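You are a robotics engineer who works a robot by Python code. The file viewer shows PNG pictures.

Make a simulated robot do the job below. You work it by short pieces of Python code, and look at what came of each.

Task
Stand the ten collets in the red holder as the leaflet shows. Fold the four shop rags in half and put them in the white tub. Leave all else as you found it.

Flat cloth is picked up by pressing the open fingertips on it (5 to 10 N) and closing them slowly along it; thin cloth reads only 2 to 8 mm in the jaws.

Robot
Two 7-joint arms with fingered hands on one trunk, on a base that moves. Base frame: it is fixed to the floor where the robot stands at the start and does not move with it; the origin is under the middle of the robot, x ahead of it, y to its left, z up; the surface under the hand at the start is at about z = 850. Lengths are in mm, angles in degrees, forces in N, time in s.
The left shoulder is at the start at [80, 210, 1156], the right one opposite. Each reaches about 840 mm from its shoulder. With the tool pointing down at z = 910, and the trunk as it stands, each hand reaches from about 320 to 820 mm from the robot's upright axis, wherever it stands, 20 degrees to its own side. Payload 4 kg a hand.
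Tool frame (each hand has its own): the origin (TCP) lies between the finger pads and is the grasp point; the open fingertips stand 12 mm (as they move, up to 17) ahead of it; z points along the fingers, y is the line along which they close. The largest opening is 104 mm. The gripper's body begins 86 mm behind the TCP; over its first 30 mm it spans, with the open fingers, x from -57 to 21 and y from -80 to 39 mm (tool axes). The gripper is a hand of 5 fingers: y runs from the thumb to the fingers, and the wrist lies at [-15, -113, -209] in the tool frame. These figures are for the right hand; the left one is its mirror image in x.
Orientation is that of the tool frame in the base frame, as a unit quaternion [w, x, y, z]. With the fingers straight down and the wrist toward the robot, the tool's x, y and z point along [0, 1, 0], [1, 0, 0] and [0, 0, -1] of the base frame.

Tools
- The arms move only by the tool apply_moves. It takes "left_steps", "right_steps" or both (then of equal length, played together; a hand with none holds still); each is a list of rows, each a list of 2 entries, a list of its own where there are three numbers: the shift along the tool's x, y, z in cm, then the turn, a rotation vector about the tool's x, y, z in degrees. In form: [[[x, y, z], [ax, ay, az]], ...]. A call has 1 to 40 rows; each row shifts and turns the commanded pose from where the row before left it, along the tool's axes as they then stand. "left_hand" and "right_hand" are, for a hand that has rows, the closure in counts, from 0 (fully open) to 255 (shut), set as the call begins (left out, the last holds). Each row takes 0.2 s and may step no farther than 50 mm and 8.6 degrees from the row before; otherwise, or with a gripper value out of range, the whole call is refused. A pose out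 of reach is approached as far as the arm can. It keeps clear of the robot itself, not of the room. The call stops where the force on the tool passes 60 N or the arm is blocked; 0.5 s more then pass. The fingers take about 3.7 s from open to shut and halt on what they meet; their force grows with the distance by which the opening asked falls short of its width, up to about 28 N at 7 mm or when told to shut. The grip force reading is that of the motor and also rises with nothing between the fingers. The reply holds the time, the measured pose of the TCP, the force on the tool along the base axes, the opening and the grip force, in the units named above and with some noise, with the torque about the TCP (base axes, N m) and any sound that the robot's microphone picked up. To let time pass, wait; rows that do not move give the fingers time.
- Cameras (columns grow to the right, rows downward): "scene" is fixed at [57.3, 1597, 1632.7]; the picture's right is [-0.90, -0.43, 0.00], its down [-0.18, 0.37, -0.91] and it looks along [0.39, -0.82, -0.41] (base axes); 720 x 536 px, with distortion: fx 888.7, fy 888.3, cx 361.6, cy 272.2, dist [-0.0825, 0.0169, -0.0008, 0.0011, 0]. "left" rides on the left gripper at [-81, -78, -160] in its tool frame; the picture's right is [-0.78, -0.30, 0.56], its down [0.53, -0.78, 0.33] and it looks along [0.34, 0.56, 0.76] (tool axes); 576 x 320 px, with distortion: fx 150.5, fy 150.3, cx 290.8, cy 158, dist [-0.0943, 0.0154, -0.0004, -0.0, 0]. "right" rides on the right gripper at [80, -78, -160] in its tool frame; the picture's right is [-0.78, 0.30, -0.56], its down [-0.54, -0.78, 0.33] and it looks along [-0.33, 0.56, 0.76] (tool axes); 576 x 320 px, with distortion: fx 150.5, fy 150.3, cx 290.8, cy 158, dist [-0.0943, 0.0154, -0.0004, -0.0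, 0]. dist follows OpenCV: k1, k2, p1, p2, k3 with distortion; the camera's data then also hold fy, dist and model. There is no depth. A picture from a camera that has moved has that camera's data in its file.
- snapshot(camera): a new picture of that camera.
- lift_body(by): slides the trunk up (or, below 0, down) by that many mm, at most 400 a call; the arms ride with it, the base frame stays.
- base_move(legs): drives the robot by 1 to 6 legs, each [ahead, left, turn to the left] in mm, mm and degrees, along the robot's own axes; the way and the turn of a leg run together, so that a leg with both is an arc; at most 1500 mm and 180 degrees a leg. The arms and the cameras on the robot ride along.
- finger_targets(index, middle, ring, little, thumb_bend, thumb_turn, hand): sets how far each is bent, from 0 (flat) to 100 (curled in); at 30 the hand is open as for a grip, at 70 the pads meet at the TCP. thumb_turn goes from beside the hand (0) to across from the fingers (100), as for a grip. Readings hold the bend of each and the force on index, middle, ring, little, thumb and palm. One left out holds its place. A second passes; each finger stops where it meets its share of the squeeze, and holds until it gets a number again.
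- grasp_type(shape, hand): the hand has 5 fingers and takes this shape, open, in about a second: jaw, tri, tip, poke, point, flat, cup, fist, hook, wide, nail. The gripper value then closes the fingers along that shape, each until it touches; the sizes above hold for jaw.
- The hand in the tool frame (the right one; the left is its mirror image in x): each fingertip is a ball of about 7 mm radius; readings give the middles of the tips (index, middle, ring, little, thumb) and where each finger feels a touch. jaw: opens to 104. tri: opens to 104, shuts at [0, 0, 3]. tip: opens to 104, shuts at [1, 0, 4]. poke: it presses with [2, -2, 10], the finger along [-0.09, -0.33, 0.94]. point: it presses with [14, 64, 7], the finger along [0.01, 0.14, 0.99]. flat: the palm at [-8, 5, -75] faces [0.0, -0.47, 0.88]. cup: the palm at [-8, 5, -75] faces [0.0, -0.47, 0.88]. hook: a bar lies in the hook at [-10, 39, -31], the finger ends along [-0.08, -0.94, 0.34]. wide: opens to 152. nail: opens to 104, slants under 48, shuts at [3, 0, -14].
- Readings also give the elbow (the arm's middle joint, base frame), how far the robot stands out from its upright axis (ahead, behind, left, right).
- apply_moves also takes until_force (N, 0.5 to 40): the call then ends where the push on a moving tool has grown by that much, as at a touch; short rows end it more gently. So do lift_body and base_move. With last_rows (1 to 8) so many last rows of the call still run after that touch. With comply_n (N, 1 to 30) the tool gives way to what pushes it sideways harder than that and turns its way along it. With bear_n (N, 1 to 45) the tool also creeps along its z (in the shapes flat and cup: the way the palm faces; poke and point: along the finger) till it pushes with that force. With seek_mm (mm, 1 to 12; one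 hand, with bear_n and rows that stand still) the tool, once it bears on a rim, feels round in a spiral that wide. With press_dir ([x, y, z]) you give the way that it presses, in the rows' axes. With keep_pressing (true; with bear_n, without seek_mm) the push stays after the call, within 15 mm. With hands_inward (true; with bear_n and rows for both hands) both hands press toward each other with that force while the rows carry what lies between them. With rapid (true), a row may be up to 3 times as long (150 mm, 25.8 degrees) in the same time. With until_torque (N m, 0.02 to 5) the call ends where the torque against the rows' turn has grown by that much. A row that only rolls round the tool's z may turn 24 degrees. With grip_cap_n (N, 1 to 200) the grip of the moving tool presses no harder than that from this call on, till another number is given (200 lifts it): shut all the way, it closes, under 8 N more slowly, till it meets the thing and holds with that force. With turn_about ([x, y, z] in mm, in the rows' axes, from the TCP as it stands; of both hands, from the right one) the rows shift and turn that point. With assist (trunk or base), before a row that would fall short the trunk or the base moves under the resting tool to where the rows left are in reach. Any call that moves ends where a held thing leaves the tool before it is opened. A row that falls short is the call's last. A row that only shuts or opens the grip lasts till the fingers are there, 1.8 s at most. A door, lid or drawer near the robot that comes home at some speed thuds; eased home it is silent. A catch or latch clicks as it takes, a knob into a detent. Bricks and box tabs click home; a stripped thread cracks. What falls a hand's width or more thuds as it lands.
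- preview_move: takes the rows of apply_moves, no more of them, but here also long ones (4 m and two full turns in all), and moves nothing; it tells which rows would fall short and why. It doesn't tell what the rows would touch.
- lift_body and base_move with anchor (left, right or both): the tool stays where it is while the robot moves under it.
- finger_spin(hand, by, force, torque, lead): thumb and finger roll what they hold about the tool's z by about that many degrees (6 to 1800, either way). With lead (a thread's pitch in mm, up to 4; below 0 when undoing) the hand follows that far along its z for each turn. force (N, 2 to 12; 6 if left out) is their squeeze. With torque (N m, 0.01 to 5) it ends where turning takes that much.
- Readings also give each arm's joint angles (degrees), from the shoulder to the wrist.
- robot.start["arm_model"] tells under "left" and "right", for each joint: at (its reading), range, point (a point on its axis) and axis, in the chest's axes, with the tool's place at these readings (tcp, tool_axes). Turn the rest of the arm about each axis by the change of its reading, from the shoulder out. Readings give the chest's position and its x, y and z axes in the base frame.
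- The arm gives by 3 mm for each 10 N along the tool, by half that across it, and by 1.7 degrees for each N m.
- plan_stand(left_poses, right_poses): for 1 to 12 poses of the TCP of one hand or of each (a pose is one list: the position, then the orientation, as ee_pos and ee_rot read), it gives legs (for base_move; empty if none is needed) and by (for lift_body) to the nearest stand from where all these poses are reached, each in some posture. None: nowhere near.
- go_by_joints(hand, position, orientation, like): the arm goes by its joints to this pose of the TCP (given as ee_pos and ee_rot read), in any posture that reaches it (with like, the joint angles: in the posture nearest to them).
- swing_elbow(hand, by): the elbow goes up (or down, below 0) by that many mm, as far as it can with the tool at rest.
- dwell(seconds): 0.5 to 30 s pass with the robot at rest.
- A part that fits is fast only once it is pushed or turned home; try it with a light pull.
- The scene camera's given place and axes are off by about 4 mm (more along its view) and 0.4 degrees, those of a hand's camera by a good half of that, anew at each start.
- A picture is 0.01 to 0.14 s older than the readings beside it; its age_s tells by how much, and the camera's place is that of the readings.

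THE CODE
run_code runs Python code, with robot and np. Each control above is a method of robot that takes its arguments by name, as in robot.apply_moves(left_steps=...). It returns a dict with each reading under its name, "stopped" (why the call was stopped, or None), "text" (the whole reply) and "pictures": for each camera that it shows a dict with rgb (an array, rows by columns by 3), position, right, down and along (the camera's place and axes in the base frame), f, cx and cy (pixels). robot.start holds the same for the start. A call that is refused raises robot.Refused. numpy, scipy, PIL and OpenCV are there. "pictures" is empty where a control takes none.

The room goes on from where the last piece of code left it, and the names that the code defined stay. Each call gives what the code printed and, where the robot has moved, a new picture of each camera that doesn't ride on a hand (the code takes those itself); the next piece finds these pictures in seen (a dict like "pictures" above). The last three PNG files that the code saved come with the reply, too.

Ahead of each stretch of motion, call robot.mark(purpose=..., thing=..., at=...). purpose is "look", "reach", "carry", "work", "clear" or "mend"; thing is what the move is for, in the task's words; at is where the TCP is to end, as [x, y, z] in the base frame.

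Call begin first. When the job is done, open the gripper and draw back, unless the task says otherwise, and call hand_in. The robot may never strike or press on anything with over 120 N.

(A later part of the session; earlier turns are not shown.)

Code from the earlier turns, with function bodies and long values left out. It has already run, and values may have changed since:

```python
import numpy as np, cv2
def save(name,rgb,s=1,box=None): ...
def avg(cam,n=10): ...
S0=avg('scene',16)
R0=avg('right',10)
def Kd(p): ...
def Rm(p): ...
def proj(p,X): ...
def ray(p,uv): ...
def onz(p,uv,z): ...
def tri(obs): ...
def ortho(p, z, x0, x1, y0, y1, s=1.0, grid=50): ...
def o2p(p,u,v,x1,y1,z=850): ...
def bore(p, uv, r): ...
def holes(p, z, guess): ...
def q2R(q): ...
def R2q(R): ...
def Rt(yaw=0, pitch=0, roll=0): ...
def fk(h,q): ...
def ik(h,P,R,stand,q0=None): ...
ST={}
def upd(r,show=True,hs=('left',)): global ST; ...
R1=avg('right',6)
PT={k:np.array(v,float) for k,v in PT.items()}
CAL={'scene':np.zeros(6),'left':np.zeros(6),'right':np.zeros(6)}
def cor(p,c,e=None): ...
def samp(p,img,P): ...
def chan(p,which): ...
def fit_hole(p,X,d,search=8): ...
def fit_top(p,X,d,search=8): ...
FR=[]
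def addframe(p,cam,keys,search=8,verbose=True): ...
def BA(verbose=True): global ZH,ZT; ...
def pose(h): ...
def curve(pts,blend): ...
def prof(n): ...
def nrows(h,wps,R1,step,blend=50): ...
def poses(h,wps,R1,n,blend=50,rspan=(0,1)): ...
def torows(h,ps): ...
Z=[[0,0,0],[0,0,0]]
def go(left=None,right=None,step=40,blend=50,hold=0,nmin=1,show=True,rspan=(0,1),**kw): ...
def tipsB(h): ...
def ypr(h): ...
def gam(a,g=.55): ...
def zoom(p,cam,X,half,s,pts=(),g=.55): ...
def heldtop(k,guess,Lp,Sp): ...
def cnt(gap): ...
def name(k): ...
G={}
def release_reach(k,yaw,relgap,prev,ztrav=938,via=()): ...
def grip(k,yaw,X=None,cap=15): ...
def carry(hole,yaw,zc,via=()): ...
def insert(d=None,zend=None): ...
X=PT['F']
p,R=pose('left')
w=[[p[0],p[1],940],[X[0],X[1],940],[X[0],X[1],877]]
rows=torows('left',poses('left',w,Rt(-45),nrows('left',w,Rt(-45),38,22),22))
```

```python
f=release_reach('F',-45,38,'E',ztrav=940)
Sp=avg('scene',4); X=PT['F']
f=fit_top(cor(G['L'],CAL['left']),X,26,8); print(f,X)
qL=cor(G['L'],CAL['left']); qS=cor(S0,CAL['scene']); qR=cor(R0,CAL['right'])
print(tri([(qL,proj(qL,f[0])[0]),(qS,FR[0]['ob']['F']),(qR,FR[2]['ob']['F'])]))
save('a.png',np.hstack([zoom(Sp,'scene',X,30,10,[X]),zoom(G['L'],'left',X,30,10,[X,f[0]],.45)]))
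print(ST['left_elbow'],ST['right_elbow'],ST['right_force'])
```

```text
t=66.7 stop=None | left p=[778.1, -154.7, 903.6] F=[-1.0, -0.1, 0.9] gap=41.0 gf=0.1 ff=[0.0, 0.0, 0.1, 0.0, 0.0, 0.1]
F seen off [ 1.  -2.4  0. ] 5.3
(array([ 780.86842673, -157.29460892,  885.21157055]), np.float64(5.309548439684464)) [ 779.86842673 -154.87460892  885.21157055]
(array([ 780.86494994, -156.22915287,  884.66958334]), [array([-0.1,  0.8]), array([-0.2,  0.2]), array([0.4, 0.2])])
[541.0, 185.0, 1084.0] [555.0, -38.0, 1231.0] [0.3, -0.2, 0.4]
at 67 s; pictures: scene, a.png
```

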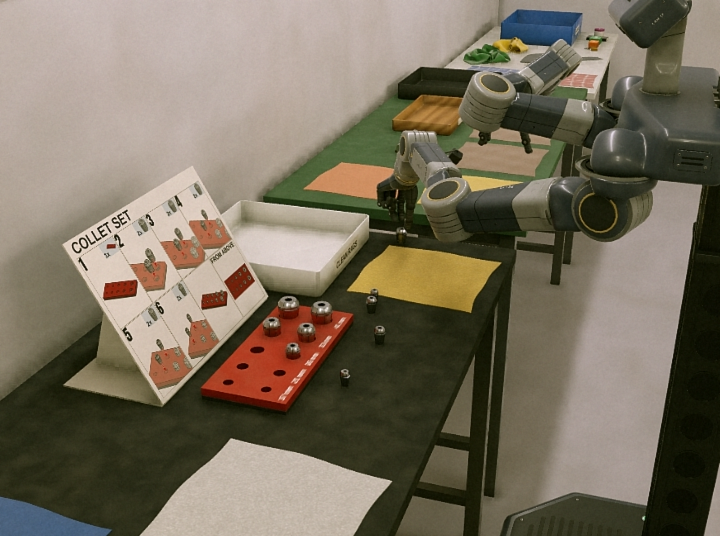

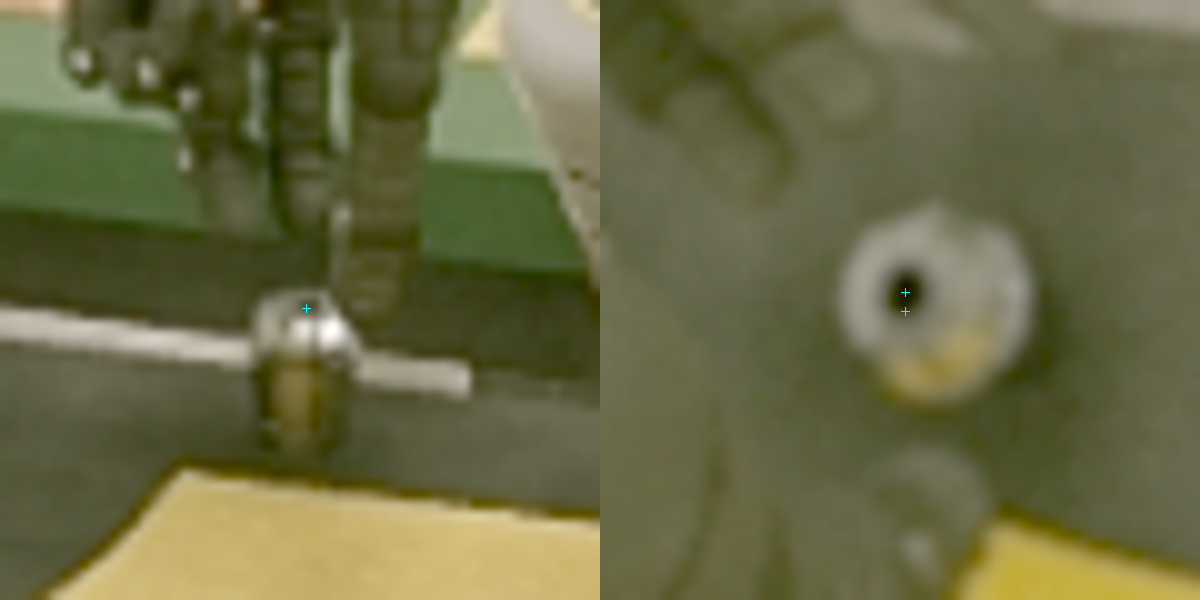

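```python
PT['F'][:2]=[780.8,-156.9]
if grip('F',-45,cap=12):
    carry('b26',-20,948)
```

```text
t=69.3 stop=None | left p=[780.3, -156.7, 876.6] F=[0.3, 1.0, 3.7] gap=17.3 gf=12.0 ff=[5.4, 5.5, 0.0, 0.1, 10.7, 0.0]
[[-5.8, 9.5, 3.7], [6.8, 9.3, 3.7], None, None, [-0.5, -12.6, 3.2]]
t=74.4 stop=None | left p=[797.0, 454.7, 904.9] F=[0.0, 1.5, 0.6] gap=15.8 gf=12.0 ff=[8.3, 8.0, 0.0, 0.0, 11.5, 0.0]
L [-2.5  2.4] 3.6 S [-1.   1.3] 5.6 tri [-2.1  2.5] dz 0.5 [array([-0.4, -0.2]), array([0.2, 0.2])] [[-6.6, 10.6, 4.0], [5.5, 9.0, 3.7], None, None, [-0.7, -13.8, 3.1]]
at 74 s; pictures: scene, a.png
```

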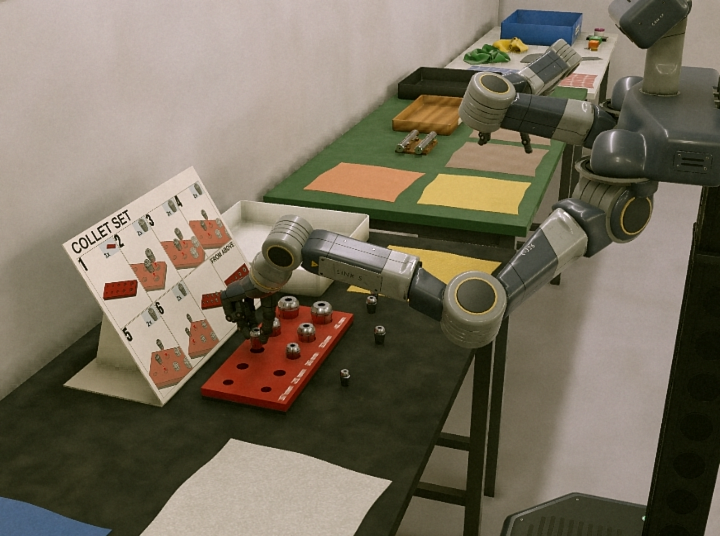

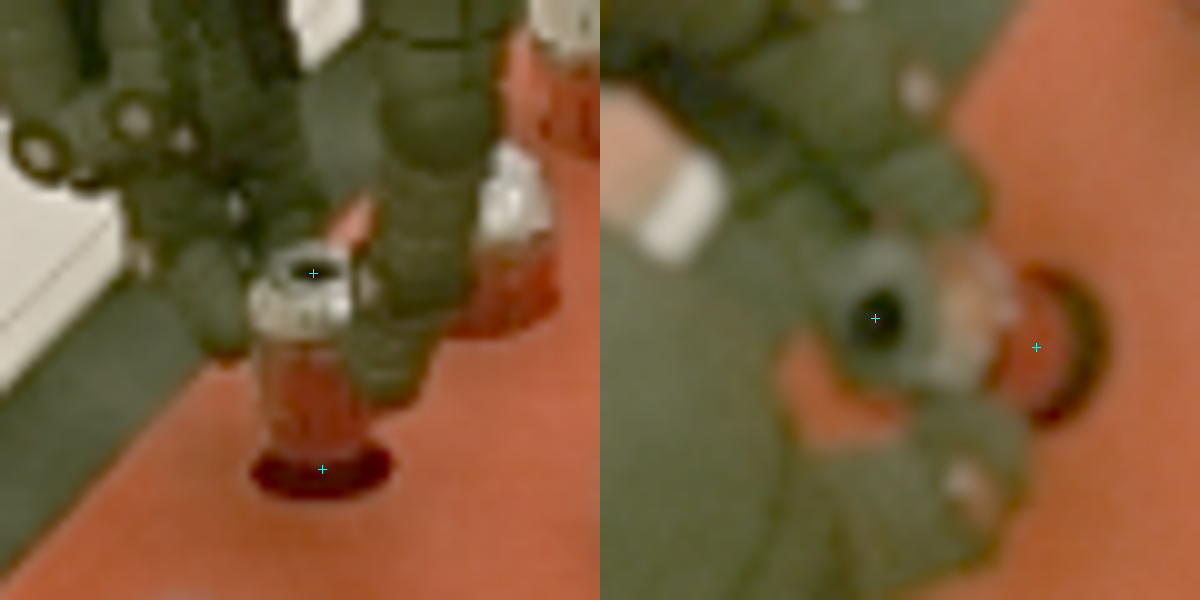

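```python
insert(d=np.array([1.0,-2.0]))
if pose('left')[0][2]-G['zg']<11:
    f=release_reach('G',-20,38,'F',ztrav=932)
    if np.linalg.norm(f[0]-PT['G'])<2.5 and grip('G',-20,cap=10):
        carry('f21',-20,930,via=[[680,480,930]])
```

```text
t=76.3 stop=None | left p=[798.1, 452.6, 884.9] F=[-0.9, 1.3, 3.3] gap=15.8 gf=11.7 ff=[8.2, 8.1, 0.0, 0.0, 11.4, 0.0]
sunk 13.9
t=80.6 stop=None | left p=[629.5, 301.8, 903.4] F=[0.6, 0.6, 2.4] gap=36.0 gf=0.1 ff=[0.0, 0.1, 0.0, 0.0, 0.0, 0.0]
G seen off [-0.6  0.2  0. ] 3.9
t=83.3 stop=None | left p=[629.9, 303.7, 875.6] F=[1.0, 0.4, 2.8] gap=14.0 gf=9.7 ff=[4.1, 3.4, 0.0, 0.1, 6.9, 0.1]
[[-6.7, 8.6, 3.4], [4.5, 6.9, 3.2], None, None, [-0.3, -8.2, 2.2]]
t=85.8 stop=None | left p=[723.4, 505.8, 904.4] F=[0.7, -0.1, 0.8] gap=13.0 gf=9.7 ff=[5.6, 3.9, 0.0, 0.0, 8.0, 0.1]
L [0.4 1. ] 4.1 S [ 0.7 -1.8] 3.7 tri [-0.6  0.5] dz 1.5 [array([0., 0.]), array([-0., -0.])] [[-5.3, 9.0, 2.8], [5.9, 7.0, 3.4], None, None, [-0.1, -8.5, 1.0]]
at 86 s; pictures: scene, a.png
```

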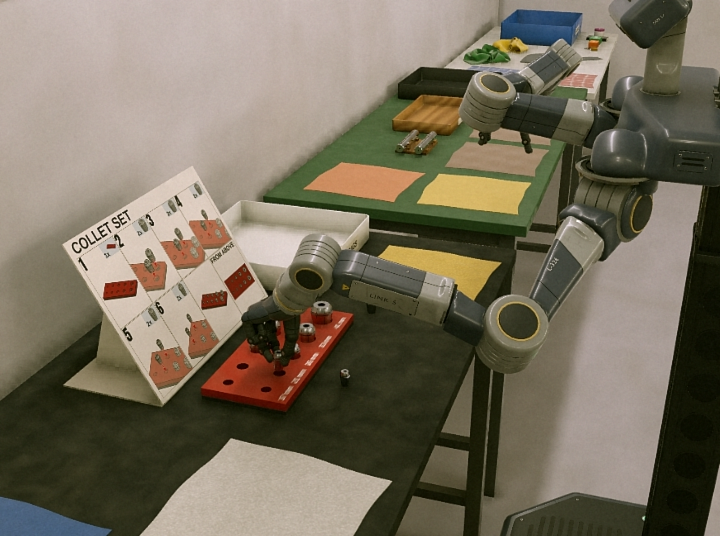

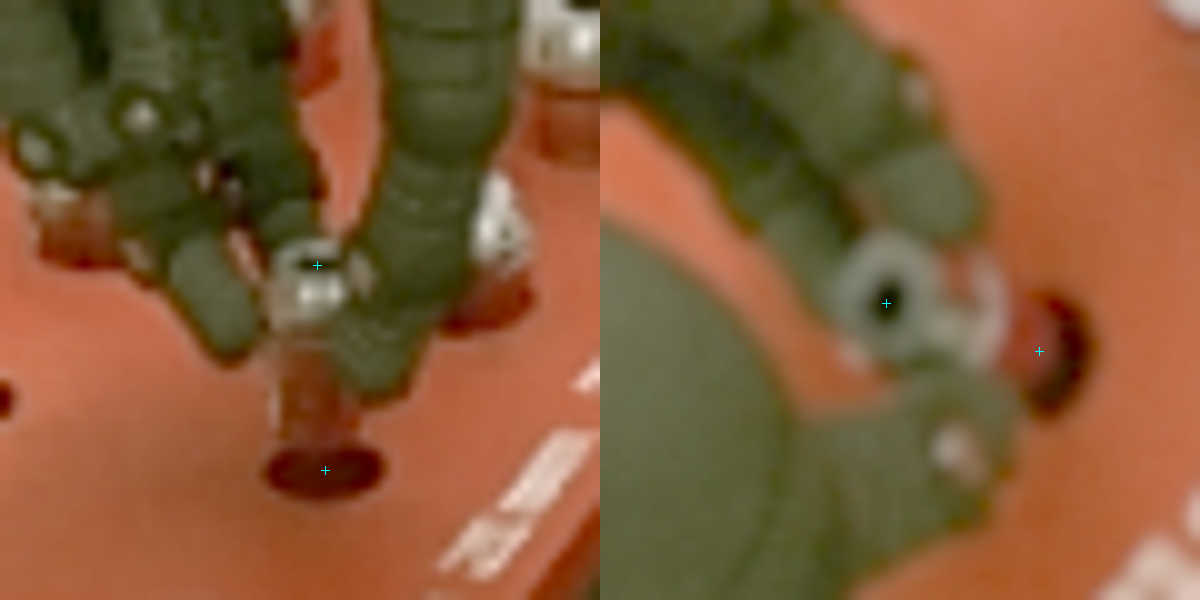

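```python
insert(d=np.array([0.2,-0.7]))
if pose('left')[0][2]-G['zg']<12:
    f=release_reach('H',-15,34,'G',ztrav=936,via=[[690,330,936]])
    if np.linalg.norm(f[0]-PT['H'])<2.5 and grip('H',-15,cap=10):
        carry('b21',-20,946)
```

```text
t=87.3 stop=None | left p=[723.3, 505.0, 884.4] F=[0.0, 2.6, 1.8] gap=13.0 gf=10.3 ff=[5.7, 4.0, 0.0, 0.0, 8.1, 0.0]
sunk 13.4
t=91.7 stop=None | left p=[693.8, 196.9, 903.2] F=[0.3, 0.5, 1.7] gap=36.7 gf=0.1 ff=[0.1, 0.1, 0.0, 0.0, 0.0, 0.0]
H seen off [-0.3 -1.   0. ] 4.0
t=95.3 stop=None | left p=[694.8, 199.1, 874.7] F=[-0.7, 0.4, 2.5] gap=13.0 gf=7.4 ff=[3.8, 2.3, 0.0, 0.1, 5.4, 0.1]
[[-6.0, 9.4, 3.1], [5.2, 7.3, 2.7], None, None, [-0.6, -8.9, 1.1]]
t=98.7 stop=None | left p=[791.0, 512.8, 904.1] F=[-0.7, 3.0, 2.3] gap=13.3 gf=10.3 ff=[6.2, 2.8, 0.0, 0.0, 7.9, 0.0]
L [-0.3 -3. ] 3.6 S [ 0.9 -3.8] 3.5 tri [-0. -3.] dz 0.3 [array([-0.3, -0.2]), array([0.2, 0.2])] [[-7.1, 9.3, 2.4], [5.0, 7.7, 1.3], None, None, [-1.2, -8.5, 2.5]]
at 99 s; pictures: scene, a.png
```

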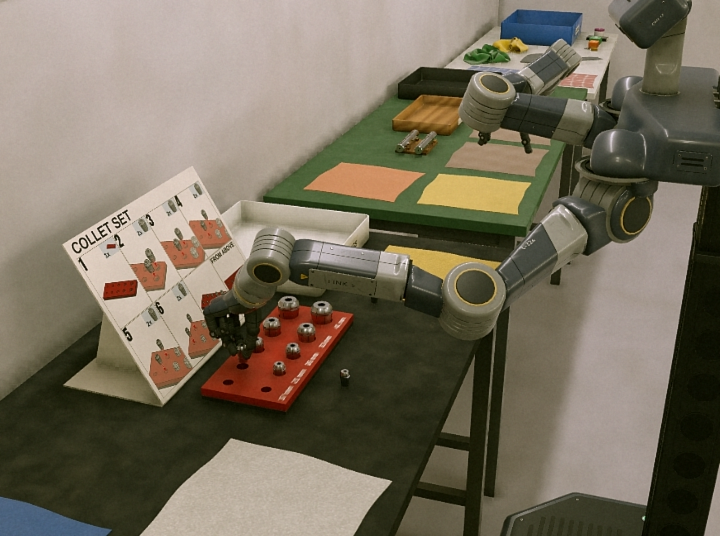

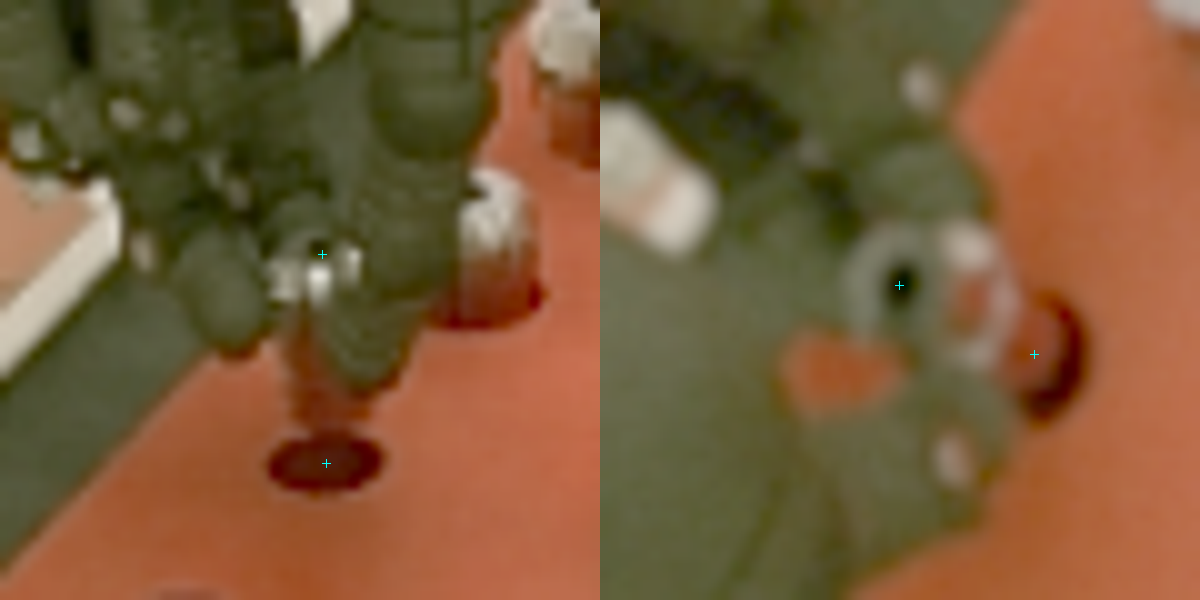

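```python
insert(d=np.array([0.3,2.7]))
if pose('left')[0][2]-G['zg']<12:
    f=release_reach('I',-15,33,'H',ztrav=925)
    qL=cor(G['L'],CAL['left']); qS=cor(S0,CAL['scene'])
    print(tri([(qL,proj(qL,f[0])[0]),(qS,FR[0]['ob']['I'])]),PT['I'])
    Sp=avg('scene',4); X=PT['I']
    save('a.png',np.hstack([zoom(Sp,'scene',X,30,10,[X]),zoom(G['L'],'left',X,30,10,[X,f[0]],.45)]))
```

```text
t=101.2 stop=None | left p=[790.6, 514.7, 885.6] F=[1.6, 1.6, 2.7] gap=13.0 gf=10.3 ff=[6.9, 2.5, 0.0, 0.0, 7.9, 0.1]
sunk 11.3
t=104.7 stop=None | left p=[622.5, 459.7, 898.0] F=[-0.4, 1.4, 2.6] gap=32.0 gf=0.0 ff=[0.0, 0.0, 0.0, 0.0, 0.0, 0.0]
I seen off [-0.1  0.8  0. ] 2.6
(array([621.80950202, 461.60436779, 879.23287864]), [array([-0., -0.]), array([0., 0.])]) [622.12291397 461.01433421 878.71157055]
at 105 s; pictures: scene, a.png
```

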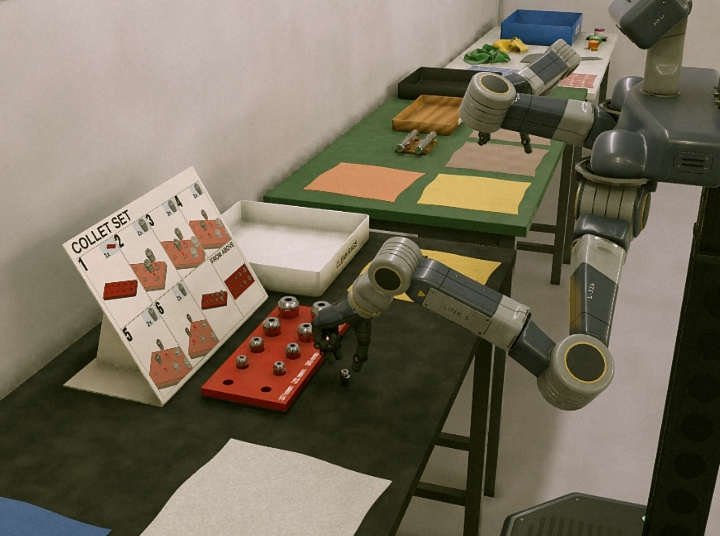

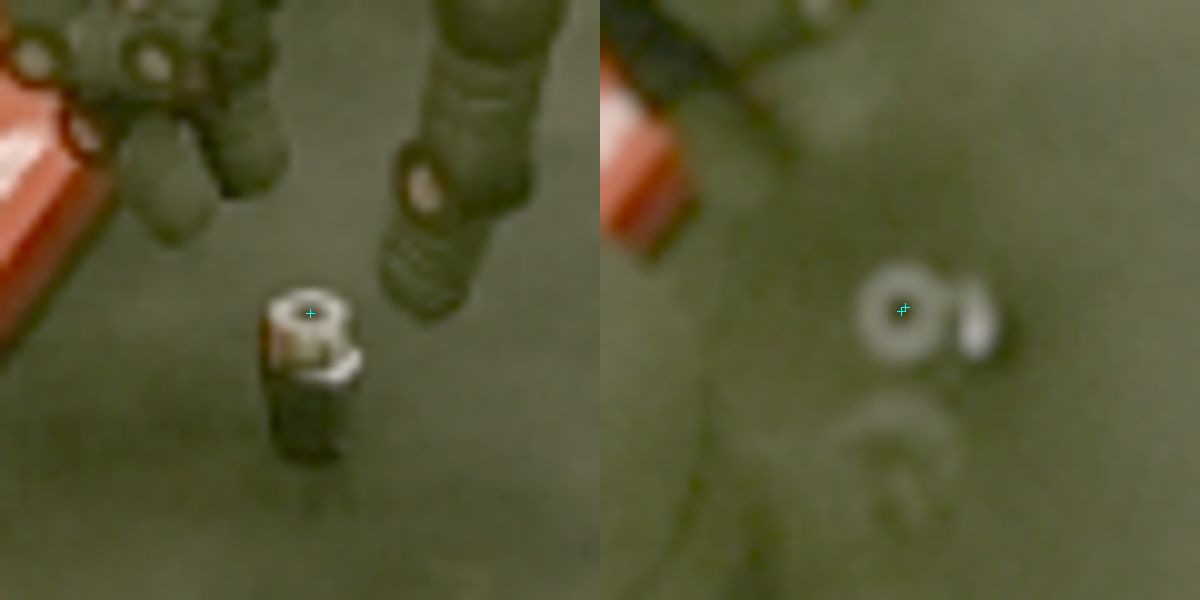

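```python
PT['I'][:2]=[621.9,461.5]
X=PT['I']-Rt(-15)@np.array([-0.3,1.0,0])
if grip('I',-15,X,cap=10):
    G['off'][:2]=[-0.5,0.8]
    carry('f17',-20,918)
```

```text
t=107.3 stop=None | left p=[620.4, 462.8, 873.6] F=[-0.9, 2.6, 4.1] gap=9.7 gf=10.0 ff=[4.0, 4.4, 0.0, 0.0, 8.3, 0.0]
[[-5.7, 7.9, 3.8], [4.7, 5.2, 4.2], None, None, [-1.7, -8.6, 2.6]]
t=109.2 stop=None | left p=[715.2, 560.1, 903.5] F=[-1.4, -0.2, 1.8] gap=9.7 gf=10.0 ff=[4.1, 4.4, 0.0, 0.1, 8.3, 0.0]
L [-1.9  0.7] 3.1 S [-1.8 -2.5] 3.8 tri [-3.3  0. ] dz 1.9 [array([0.1, 0.1]), array([-0.1, -0.1])] [[-5.3, 7.2, 4.4], [6.0, 4.9, 4.5], None, None, [-0.6, -7.5, 2.1]]
at 109 s; pictures: scene, a.png
```

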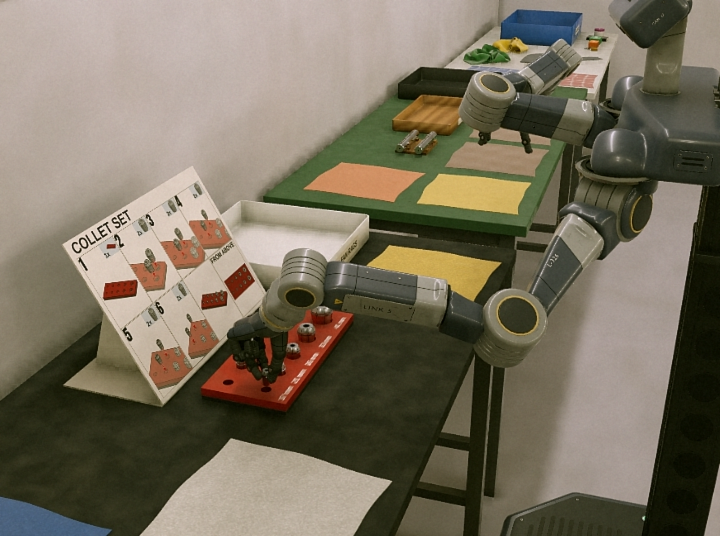

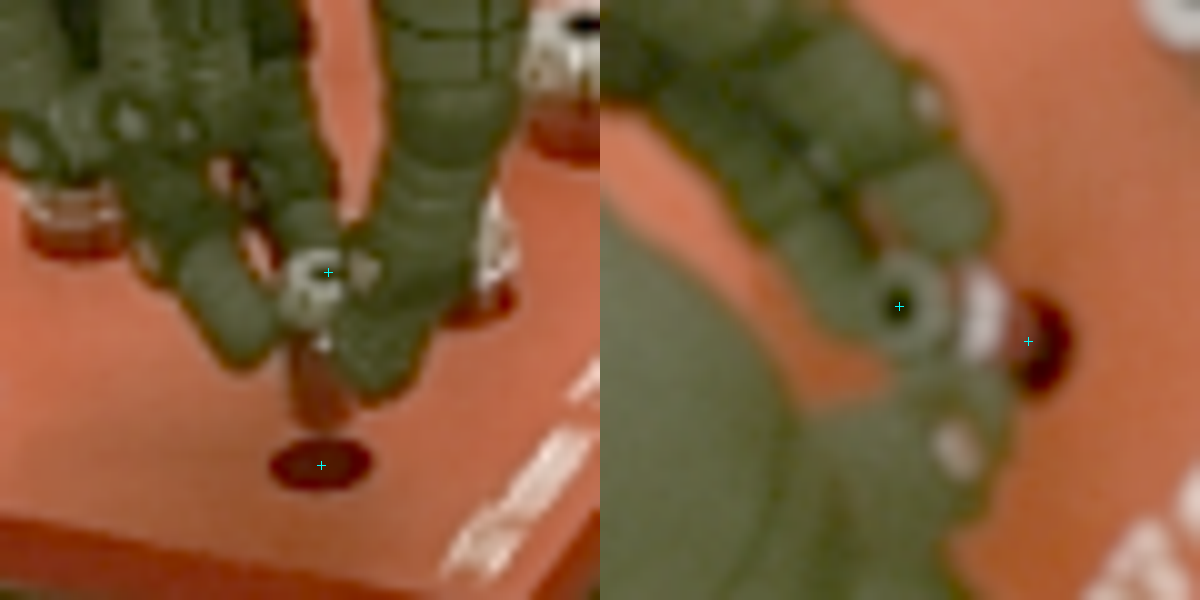

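```python
insert(d=np.array([1.2,0.3]))
if pose('left')[0][2]<887:
    f=release_reach('J',-20,32,'I',ztrav=932,via=[[680,330,932]])
    qL=cor(G['L'],CAL['left']); qS=cor(S0,CAL['scene'])
    print(tri([(qL,proj(qL,f[0])[0]),(qS,FR[0]['ob']['J'])]),PT['J'])
    Sp=avg('scene',4); X=PT['J']
    save('a.png',np.hstack([zoom(Sp,'scene',PT['f21'],50,8,[]),zoom(G['L'],'left',X,40,10,[X,f[0]],.45)]))
```

```text
t=110.7 stop=None | left p=[717.2, 560.3, 884.4] F=[-0.4, 2.3, 2.0] gap=9.4 gf=10.6 ff=[5.2, 6.1, 0.0, 0.0, 8.8, 0.0]
sunk 11.4
t=116.1 stop=None | left p=[709.4, 155.2, 898.8] F=[-1.4, 0.7, 2.1] gap=32.4 gf=0.0 ff=[0.0, 0.0, 0.0, 0.0, 0.1, 0.1]
J seen off [ 0.2 -0.9  0. ] 2.8
(array([708.03472312, 153.89700283, 878.60005748]), [array([-0., -0.]), array([0., 0.])]) [707.74074826 154.76313167 878.71157055]
at 116 s; pictures: scene, a.png
```

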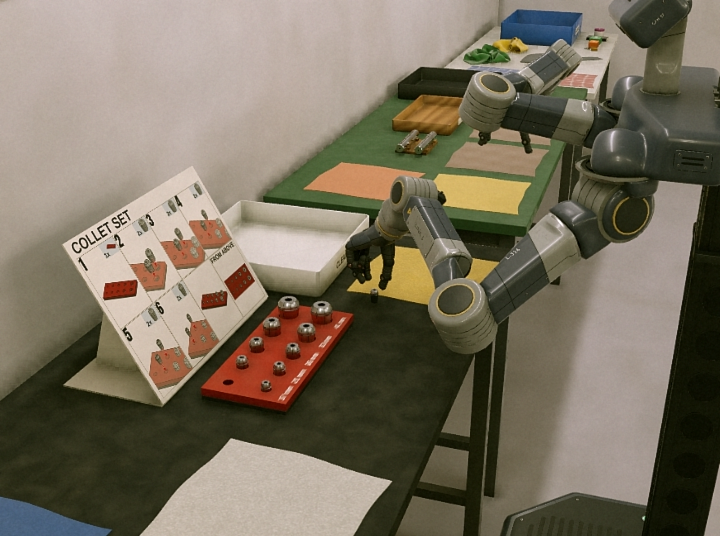

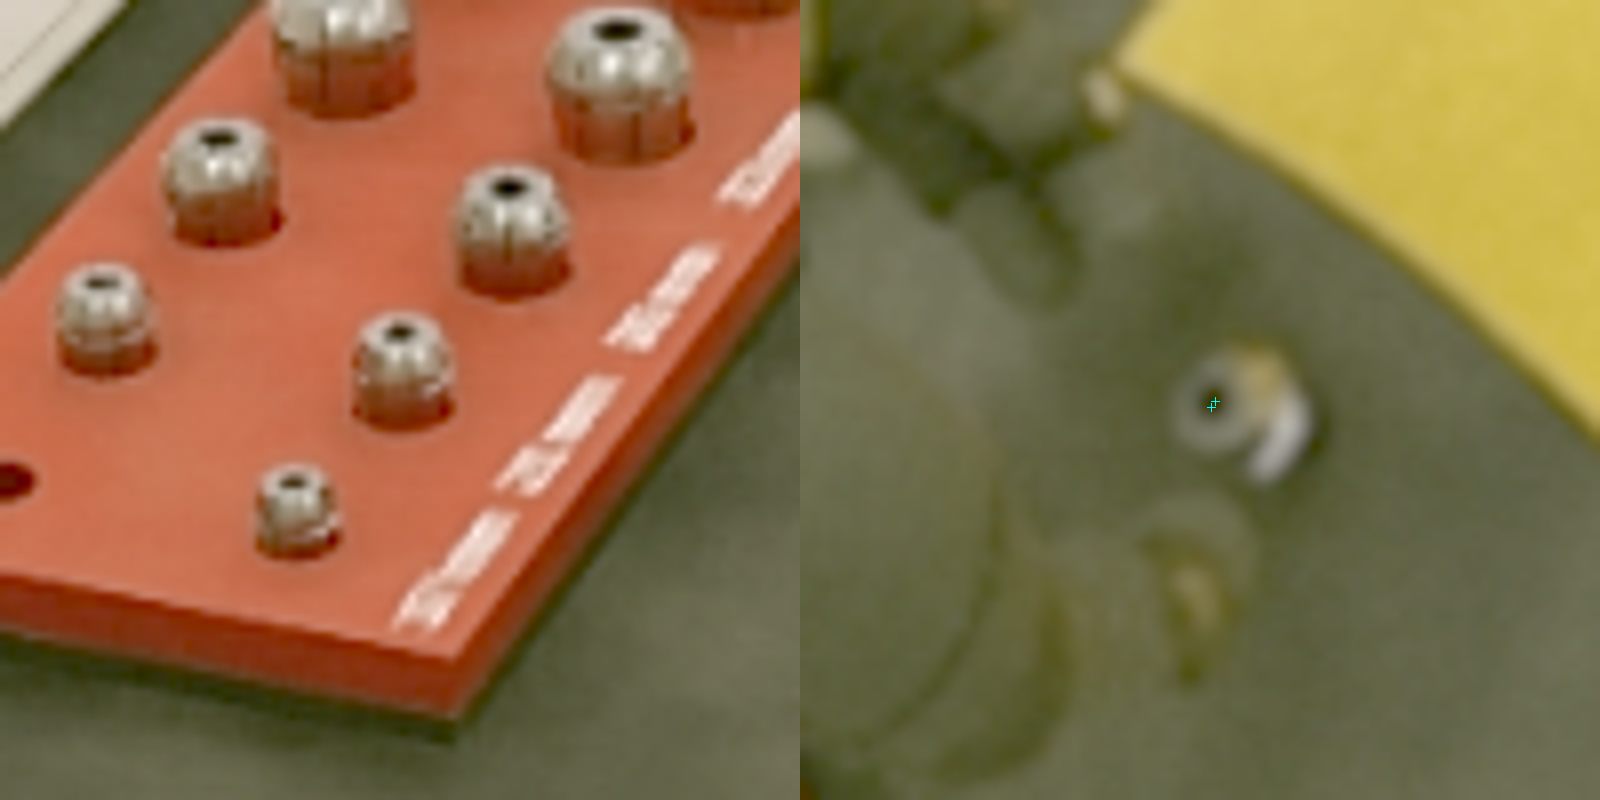

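```python
PT['J'][:2]=[707.9,154.1]
X=PT['J']-Rt(-20)@np.array([-0.3,0.6,0])
if grip('J',-20,X,cap=10):
    G['off'][:2]=[-0.5,0.0]
    carry('b17',-20,944)
```

```text
t=118.7 stop=None | left p=[707.3, 154.5, 872.7] F=[-1.2, 0.7, 1.2] gap=6.5 gf=6.9 ff=[4.2, 3.6, 0.0, 0.1, 6.5, 0.1]
[[-6.9, 5.9, 3.9], [3.9, 4.8, 3.1], None, None, [-1.2, -7.8, 1.7]]
t=123.4 stop=None | left p=[785.2, 567.4, 902.5] F=[0.0, 0.1, 3.3] gap=5.0 gf=7.0 ff=[6.6, 4.6, 0.1, 0.1, 7.0, 0.1]
L [-0.4 -1.6] 2.9 S [ 1.3 -2.9] 3.1 tri [-0.2 -1.6] dz 0.7 [array([-0.4, -0.2]), array([0.3, 0.2])] [[-6.0, 5.8, 3.8], [5.2, 4.6, 4.9], None, None, [-0.8, -7.2, 2.3]]
at 123 s; pictures: scene, a.png
```

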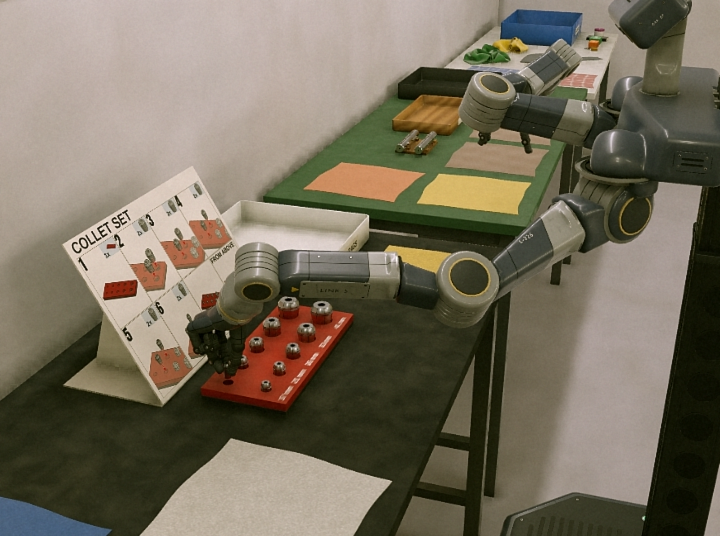

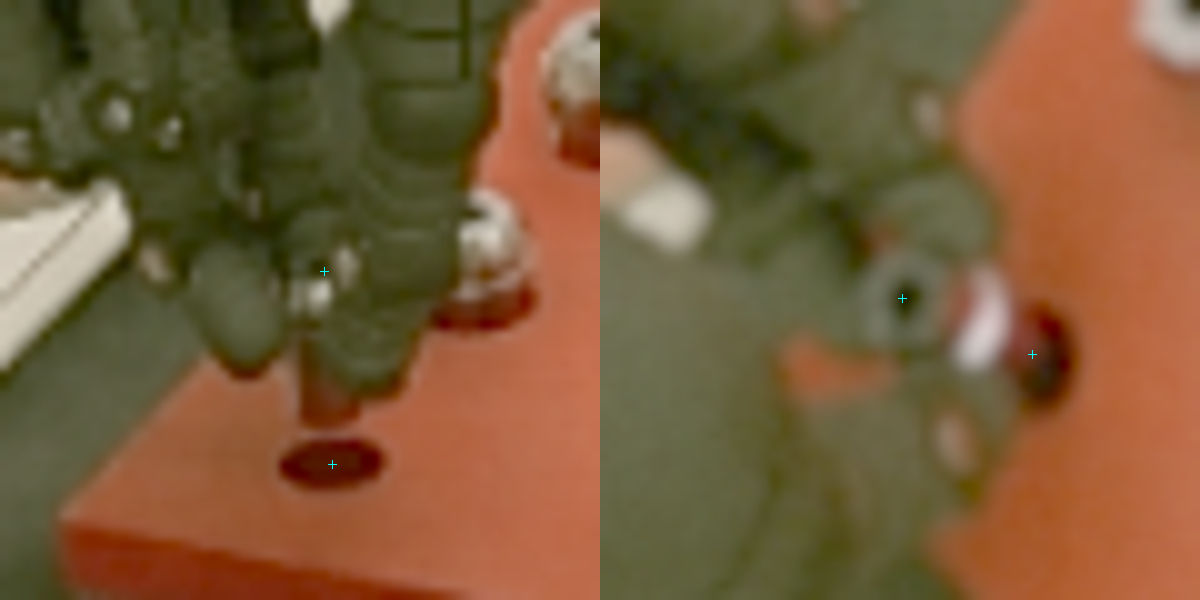

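```python
insert(d=np.array([0.0,1.5]))
p,R=pose('left')
if p[2]<887:
    robot.mark(purpose='clear',thing='17 mm collet',at=[p[0],p[1],930])
    upd(robot.apply_moves(left_steps=[Z],left_hand=cnt(32)))
def ragmask(im,seed,tol=28):
    lab=cv2.cvtColor(cv2.GaussianBlur(im,(0,0),1.2),cv2.COLOR_RGB2LAB).astype(float); c=lab[seed[1]-5:seed[1]+5,seed[0]-5:seed[0]+5].mean((0,1))
    d=np.linalg.norm((lab-c)*[.45,1,1],axis=2); m=(d<tol).astype(np.uint8)
    n,l=cv2.connectedComponents(m); return (l==l[seed[1],seed[0]]).astype(np.uint8)
ims=[ortho(cor(p_,CAL[c]),ZT+2,470,870,-200,200,1.5,50) for p_,c in ((R0,'right'),(R1,'right'),(S0,'scene'))]
save('a.png',np.hstack(ims))
ims=[ortho(cor(p_,CAL[c]),z,770,1230,-200,280,1.2,50) for p_,c,z in ((R1,'right',909),(S0,'scene',909),(R1,'right',854))]
save('b.png',np.hstack(ims))
```

```text
t=124.8 stop=None | left p=[785.3, 568.7, 885.6] F=[0.5, 0.2, 1.8] gap=5.0 gf=7.1 ff=[6.7, 4.5, 0.0, 0.1, 7.0, 0.1]
sunk 9.3
t=126.3 stop=None | left p=[785.2, 568.6, 885.8] F=[0.4, 0.3, 2.2] gap=30.6 gf=0.2 ff=[0.0, 0.0, 0.0, 0.0, 0.0, 0.1]
at 126 s; pictures: scene, a.png, b.png
```

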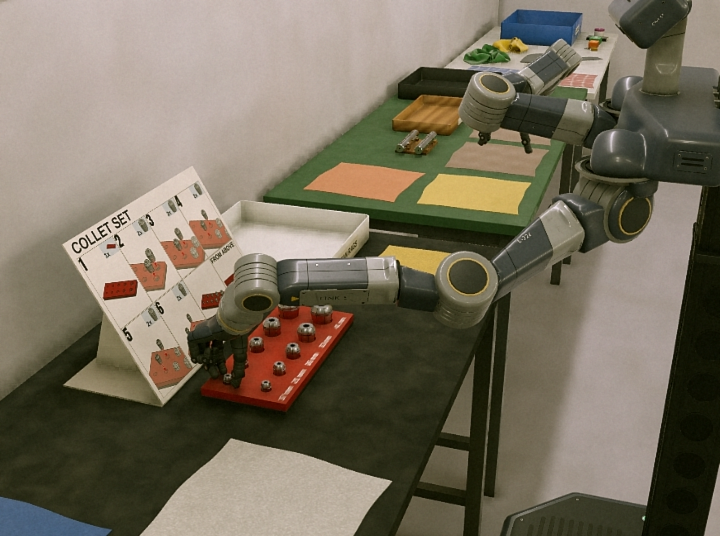

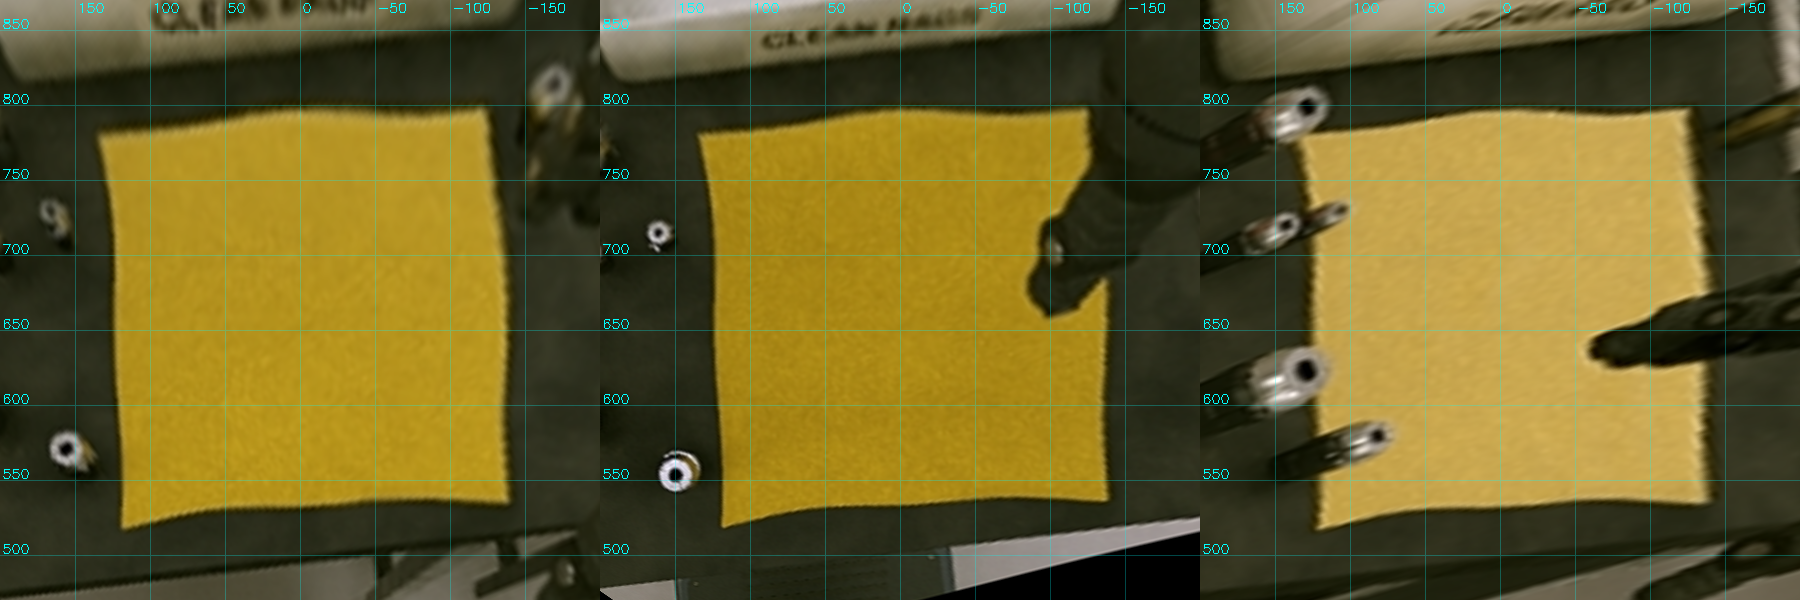

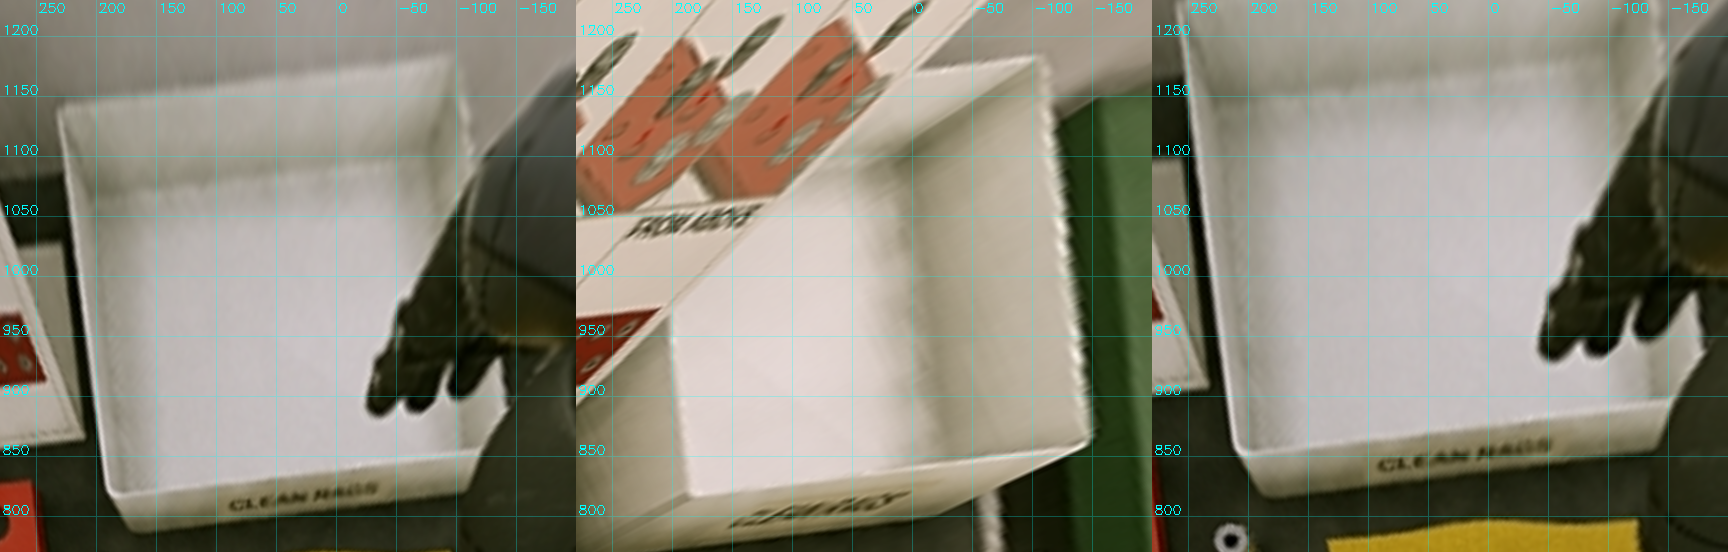

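```python
def rows2(left,right,step=40,blend=50,rspan=(0,1)):
    spec={'left':left,'right':right}
    n=max(nrows(h,v[0],v[1],step,blend) for h,v in spec.items())
    return {h+'_steps':torows(h,poses(h,v[0],v[1],n,blend,rspan)) for h,v in spec.items()}
p,R=pose('left')
PL=np.array([652,97,0.]); PR=np.array([666,-109,0.]); up=np.array([0,0,1.])
a=rows2(([[p[0],p[1],945],[660,250,950],PL+up*930,PL+up*872],Rt(3.8,2)),([PR+up*950,PR+up*872],Rt(3.8,2)),blend=30)
print(len(a['left_steps'])); print(robot.preview_move(**a)['text'])
cu,su=np.cos(np.radians(7)),np.sin(np.radians(7))
def UV(u,v,z): return np.array([u*cu-v*su,u*su+v*cu,z],float)
def toUV(P): return np.array([P[0]*cu+P[1]*su,-P[0]*su+P[1]*cu,P[2]])
for ur in (280,300):
    b=UV(ur,-10,0); st=(b[0],b[1],6.3,1156)
    for P,pit in (((1120,1045),25),((1120,990),25),((990,875),25)):
        for h,v,q0 in (('left',23,None),('right',-183,None)):
            q,e,el=ik(h,UV(P[0],v,P[1]),Rt(7,pit),st,q0); print(ur,h,P,q.round(0),round(e,1),toUV(el).round(0))
```

```text
17
every row is in reach
left fingertips at the last pose, as now bent (base frame): [[674.0, 90.0, 867.0], [673.0, 107.0, 867.0], [641.0, 121.0, 928.0], [639.0, 133.0, 933.0], [629.0, 96.0, 867.0]]
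right fingertips at the last pose, as now bent (base frame): [[723.0, -99.0, 872.0], [725.0, -116.0, 871.0], [726.0, -133.0, 874.0], [725.0, -148.0, 893.0], [607.0, -112.0, 869.0]]
280 left (1120, 1045) [ -8.  91. -75.  13.  44. -39.  37.] 0.0 [ 659.  168. 1158.]
280 right (1120, 1045) [-15.  86.  61.  26. -49. -38. -15.] 0.0 [ 641. -134. 1128.]
280 left (1120, 990) [ -8.  86. -76.  14.  40. -35.  42.] 0.0 [ 658.  169. 1131.]
280 right (1120, 990) [-15.  81.  62.  26. -46. -33. -17.] 0.0 [ 637. -134. 1101.]
280 left (990, 875) [ 13.  61. -74.  64.   3. -54.  67.] 0.0 [ 610.  272. 1006.]
280 right (990, 875) [-37.  52.  65.  71. -15. -41. -36.] 0.0 [531. -70. 967.]
300 left (1120, 1045) [ -2.  89. -73.  28.  36. -45.  44.] 0.0 [ 680.  202. 1144.]
300 right (1120, 1045) [-20.  84.  61.  38. -44. -42. -21.] 0.0 [ 650. -110. 1115.]
300 left (1120, 990) [ -2.  83. -73.  28.  31. -41.  49.] 0.0 [ 678.  203. 1116.]
300 right (1120, 990) [-20.  78.  62.  38. -40. -37. -23.] 0.0 [ 645. -110. 1086.]
300 left (990, 875) [ 15.  59. -76.  70.   2. -57.  68.] 0.0 [622. 281. 999.]
300 right (990, 875) [-41.  50.  66.  76. -14. -44. -36.] 0.0 [536. -65. 957.]
at 126 s; pictures: scene
```

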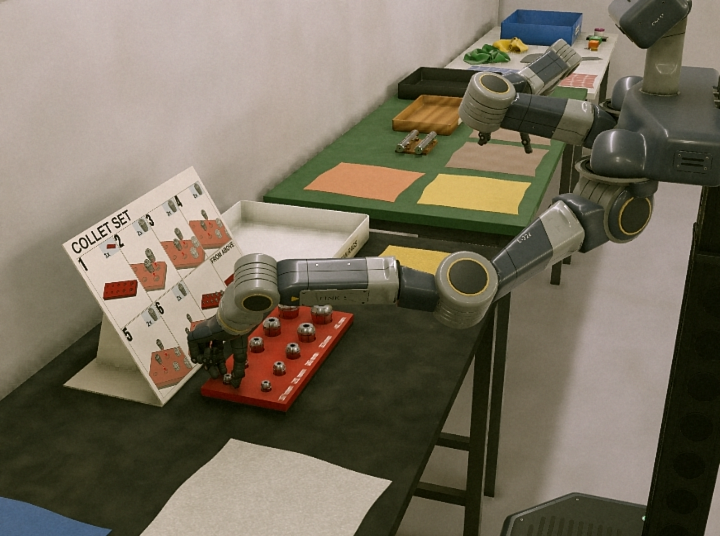

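```python
robot.mark(purpose='reach',thing='yellow shop rag',at=[652,97,866])
upd(robot.grasp_type(shape='tri',hand='right'),False)
p,R=pose('left')
go(left=([[p[0],p[1],945],[660,250,950],PL+up*930,PL+up*885],Rt(3.8,2)),right=([PR+up*950,PR+up*885],Rt(3.8,2)),blend=30,left_hand=cnt(50),right_hand=cnt(50))
for h in('left','right'): print(ypr(h),tipsB(h)[[0,1,4]].round(1).tolist(),ST[h+'_elbow'],ST[h+'_joint angles'])
Lp=avg('left',3); Rp=avg('right',3); Sp=avg('scene',6)
save('l.png',np.vstack([Lp['rgb'],Rp['rgb']]),2)
save('a.png',zoom(Sp,'scene',PT['f26']+[30,-20,0],85,7,[]))
```

```text
t=131.5 stop=None | left p=[652.5, 97.1, 884.0] F=[-1.3, 2.6, 2.7] gap=47.2 gf=0.1 ff=[0.0, 0.0, 0.0, 0.1, 0.1, 0.0] | right p=[665.3, -108.2, 885.7] F=[0.6, 0.4, 1.0] gap=48.6 gf=0.1 ff=[0.0, 0.0, 0.1, 0.1, 0.0, 0.0]
[3.6 1.8 0.1] [[684.3, 89.5, 881.4], [683.9, 107.0, 881.2], [620.8, 95.2, 880.2]] [464.0, 381.0, 998.0] [23.7, 58.5, -82.6, 109.5, 23.7, -94.7, 69.8]
[3.6 1.5 0.2] [[696.0, -97.0, 882.8], [697.2, -114.4, 882.2], [633.1, -110.1, 882.1]] [361.0, 105.0, 1084.0] [-67.9, 75.4, 98.7, 121.7, -40.9, -68.0, -58.2]
at 132 s; pictures: scene, l.png, a.png
```

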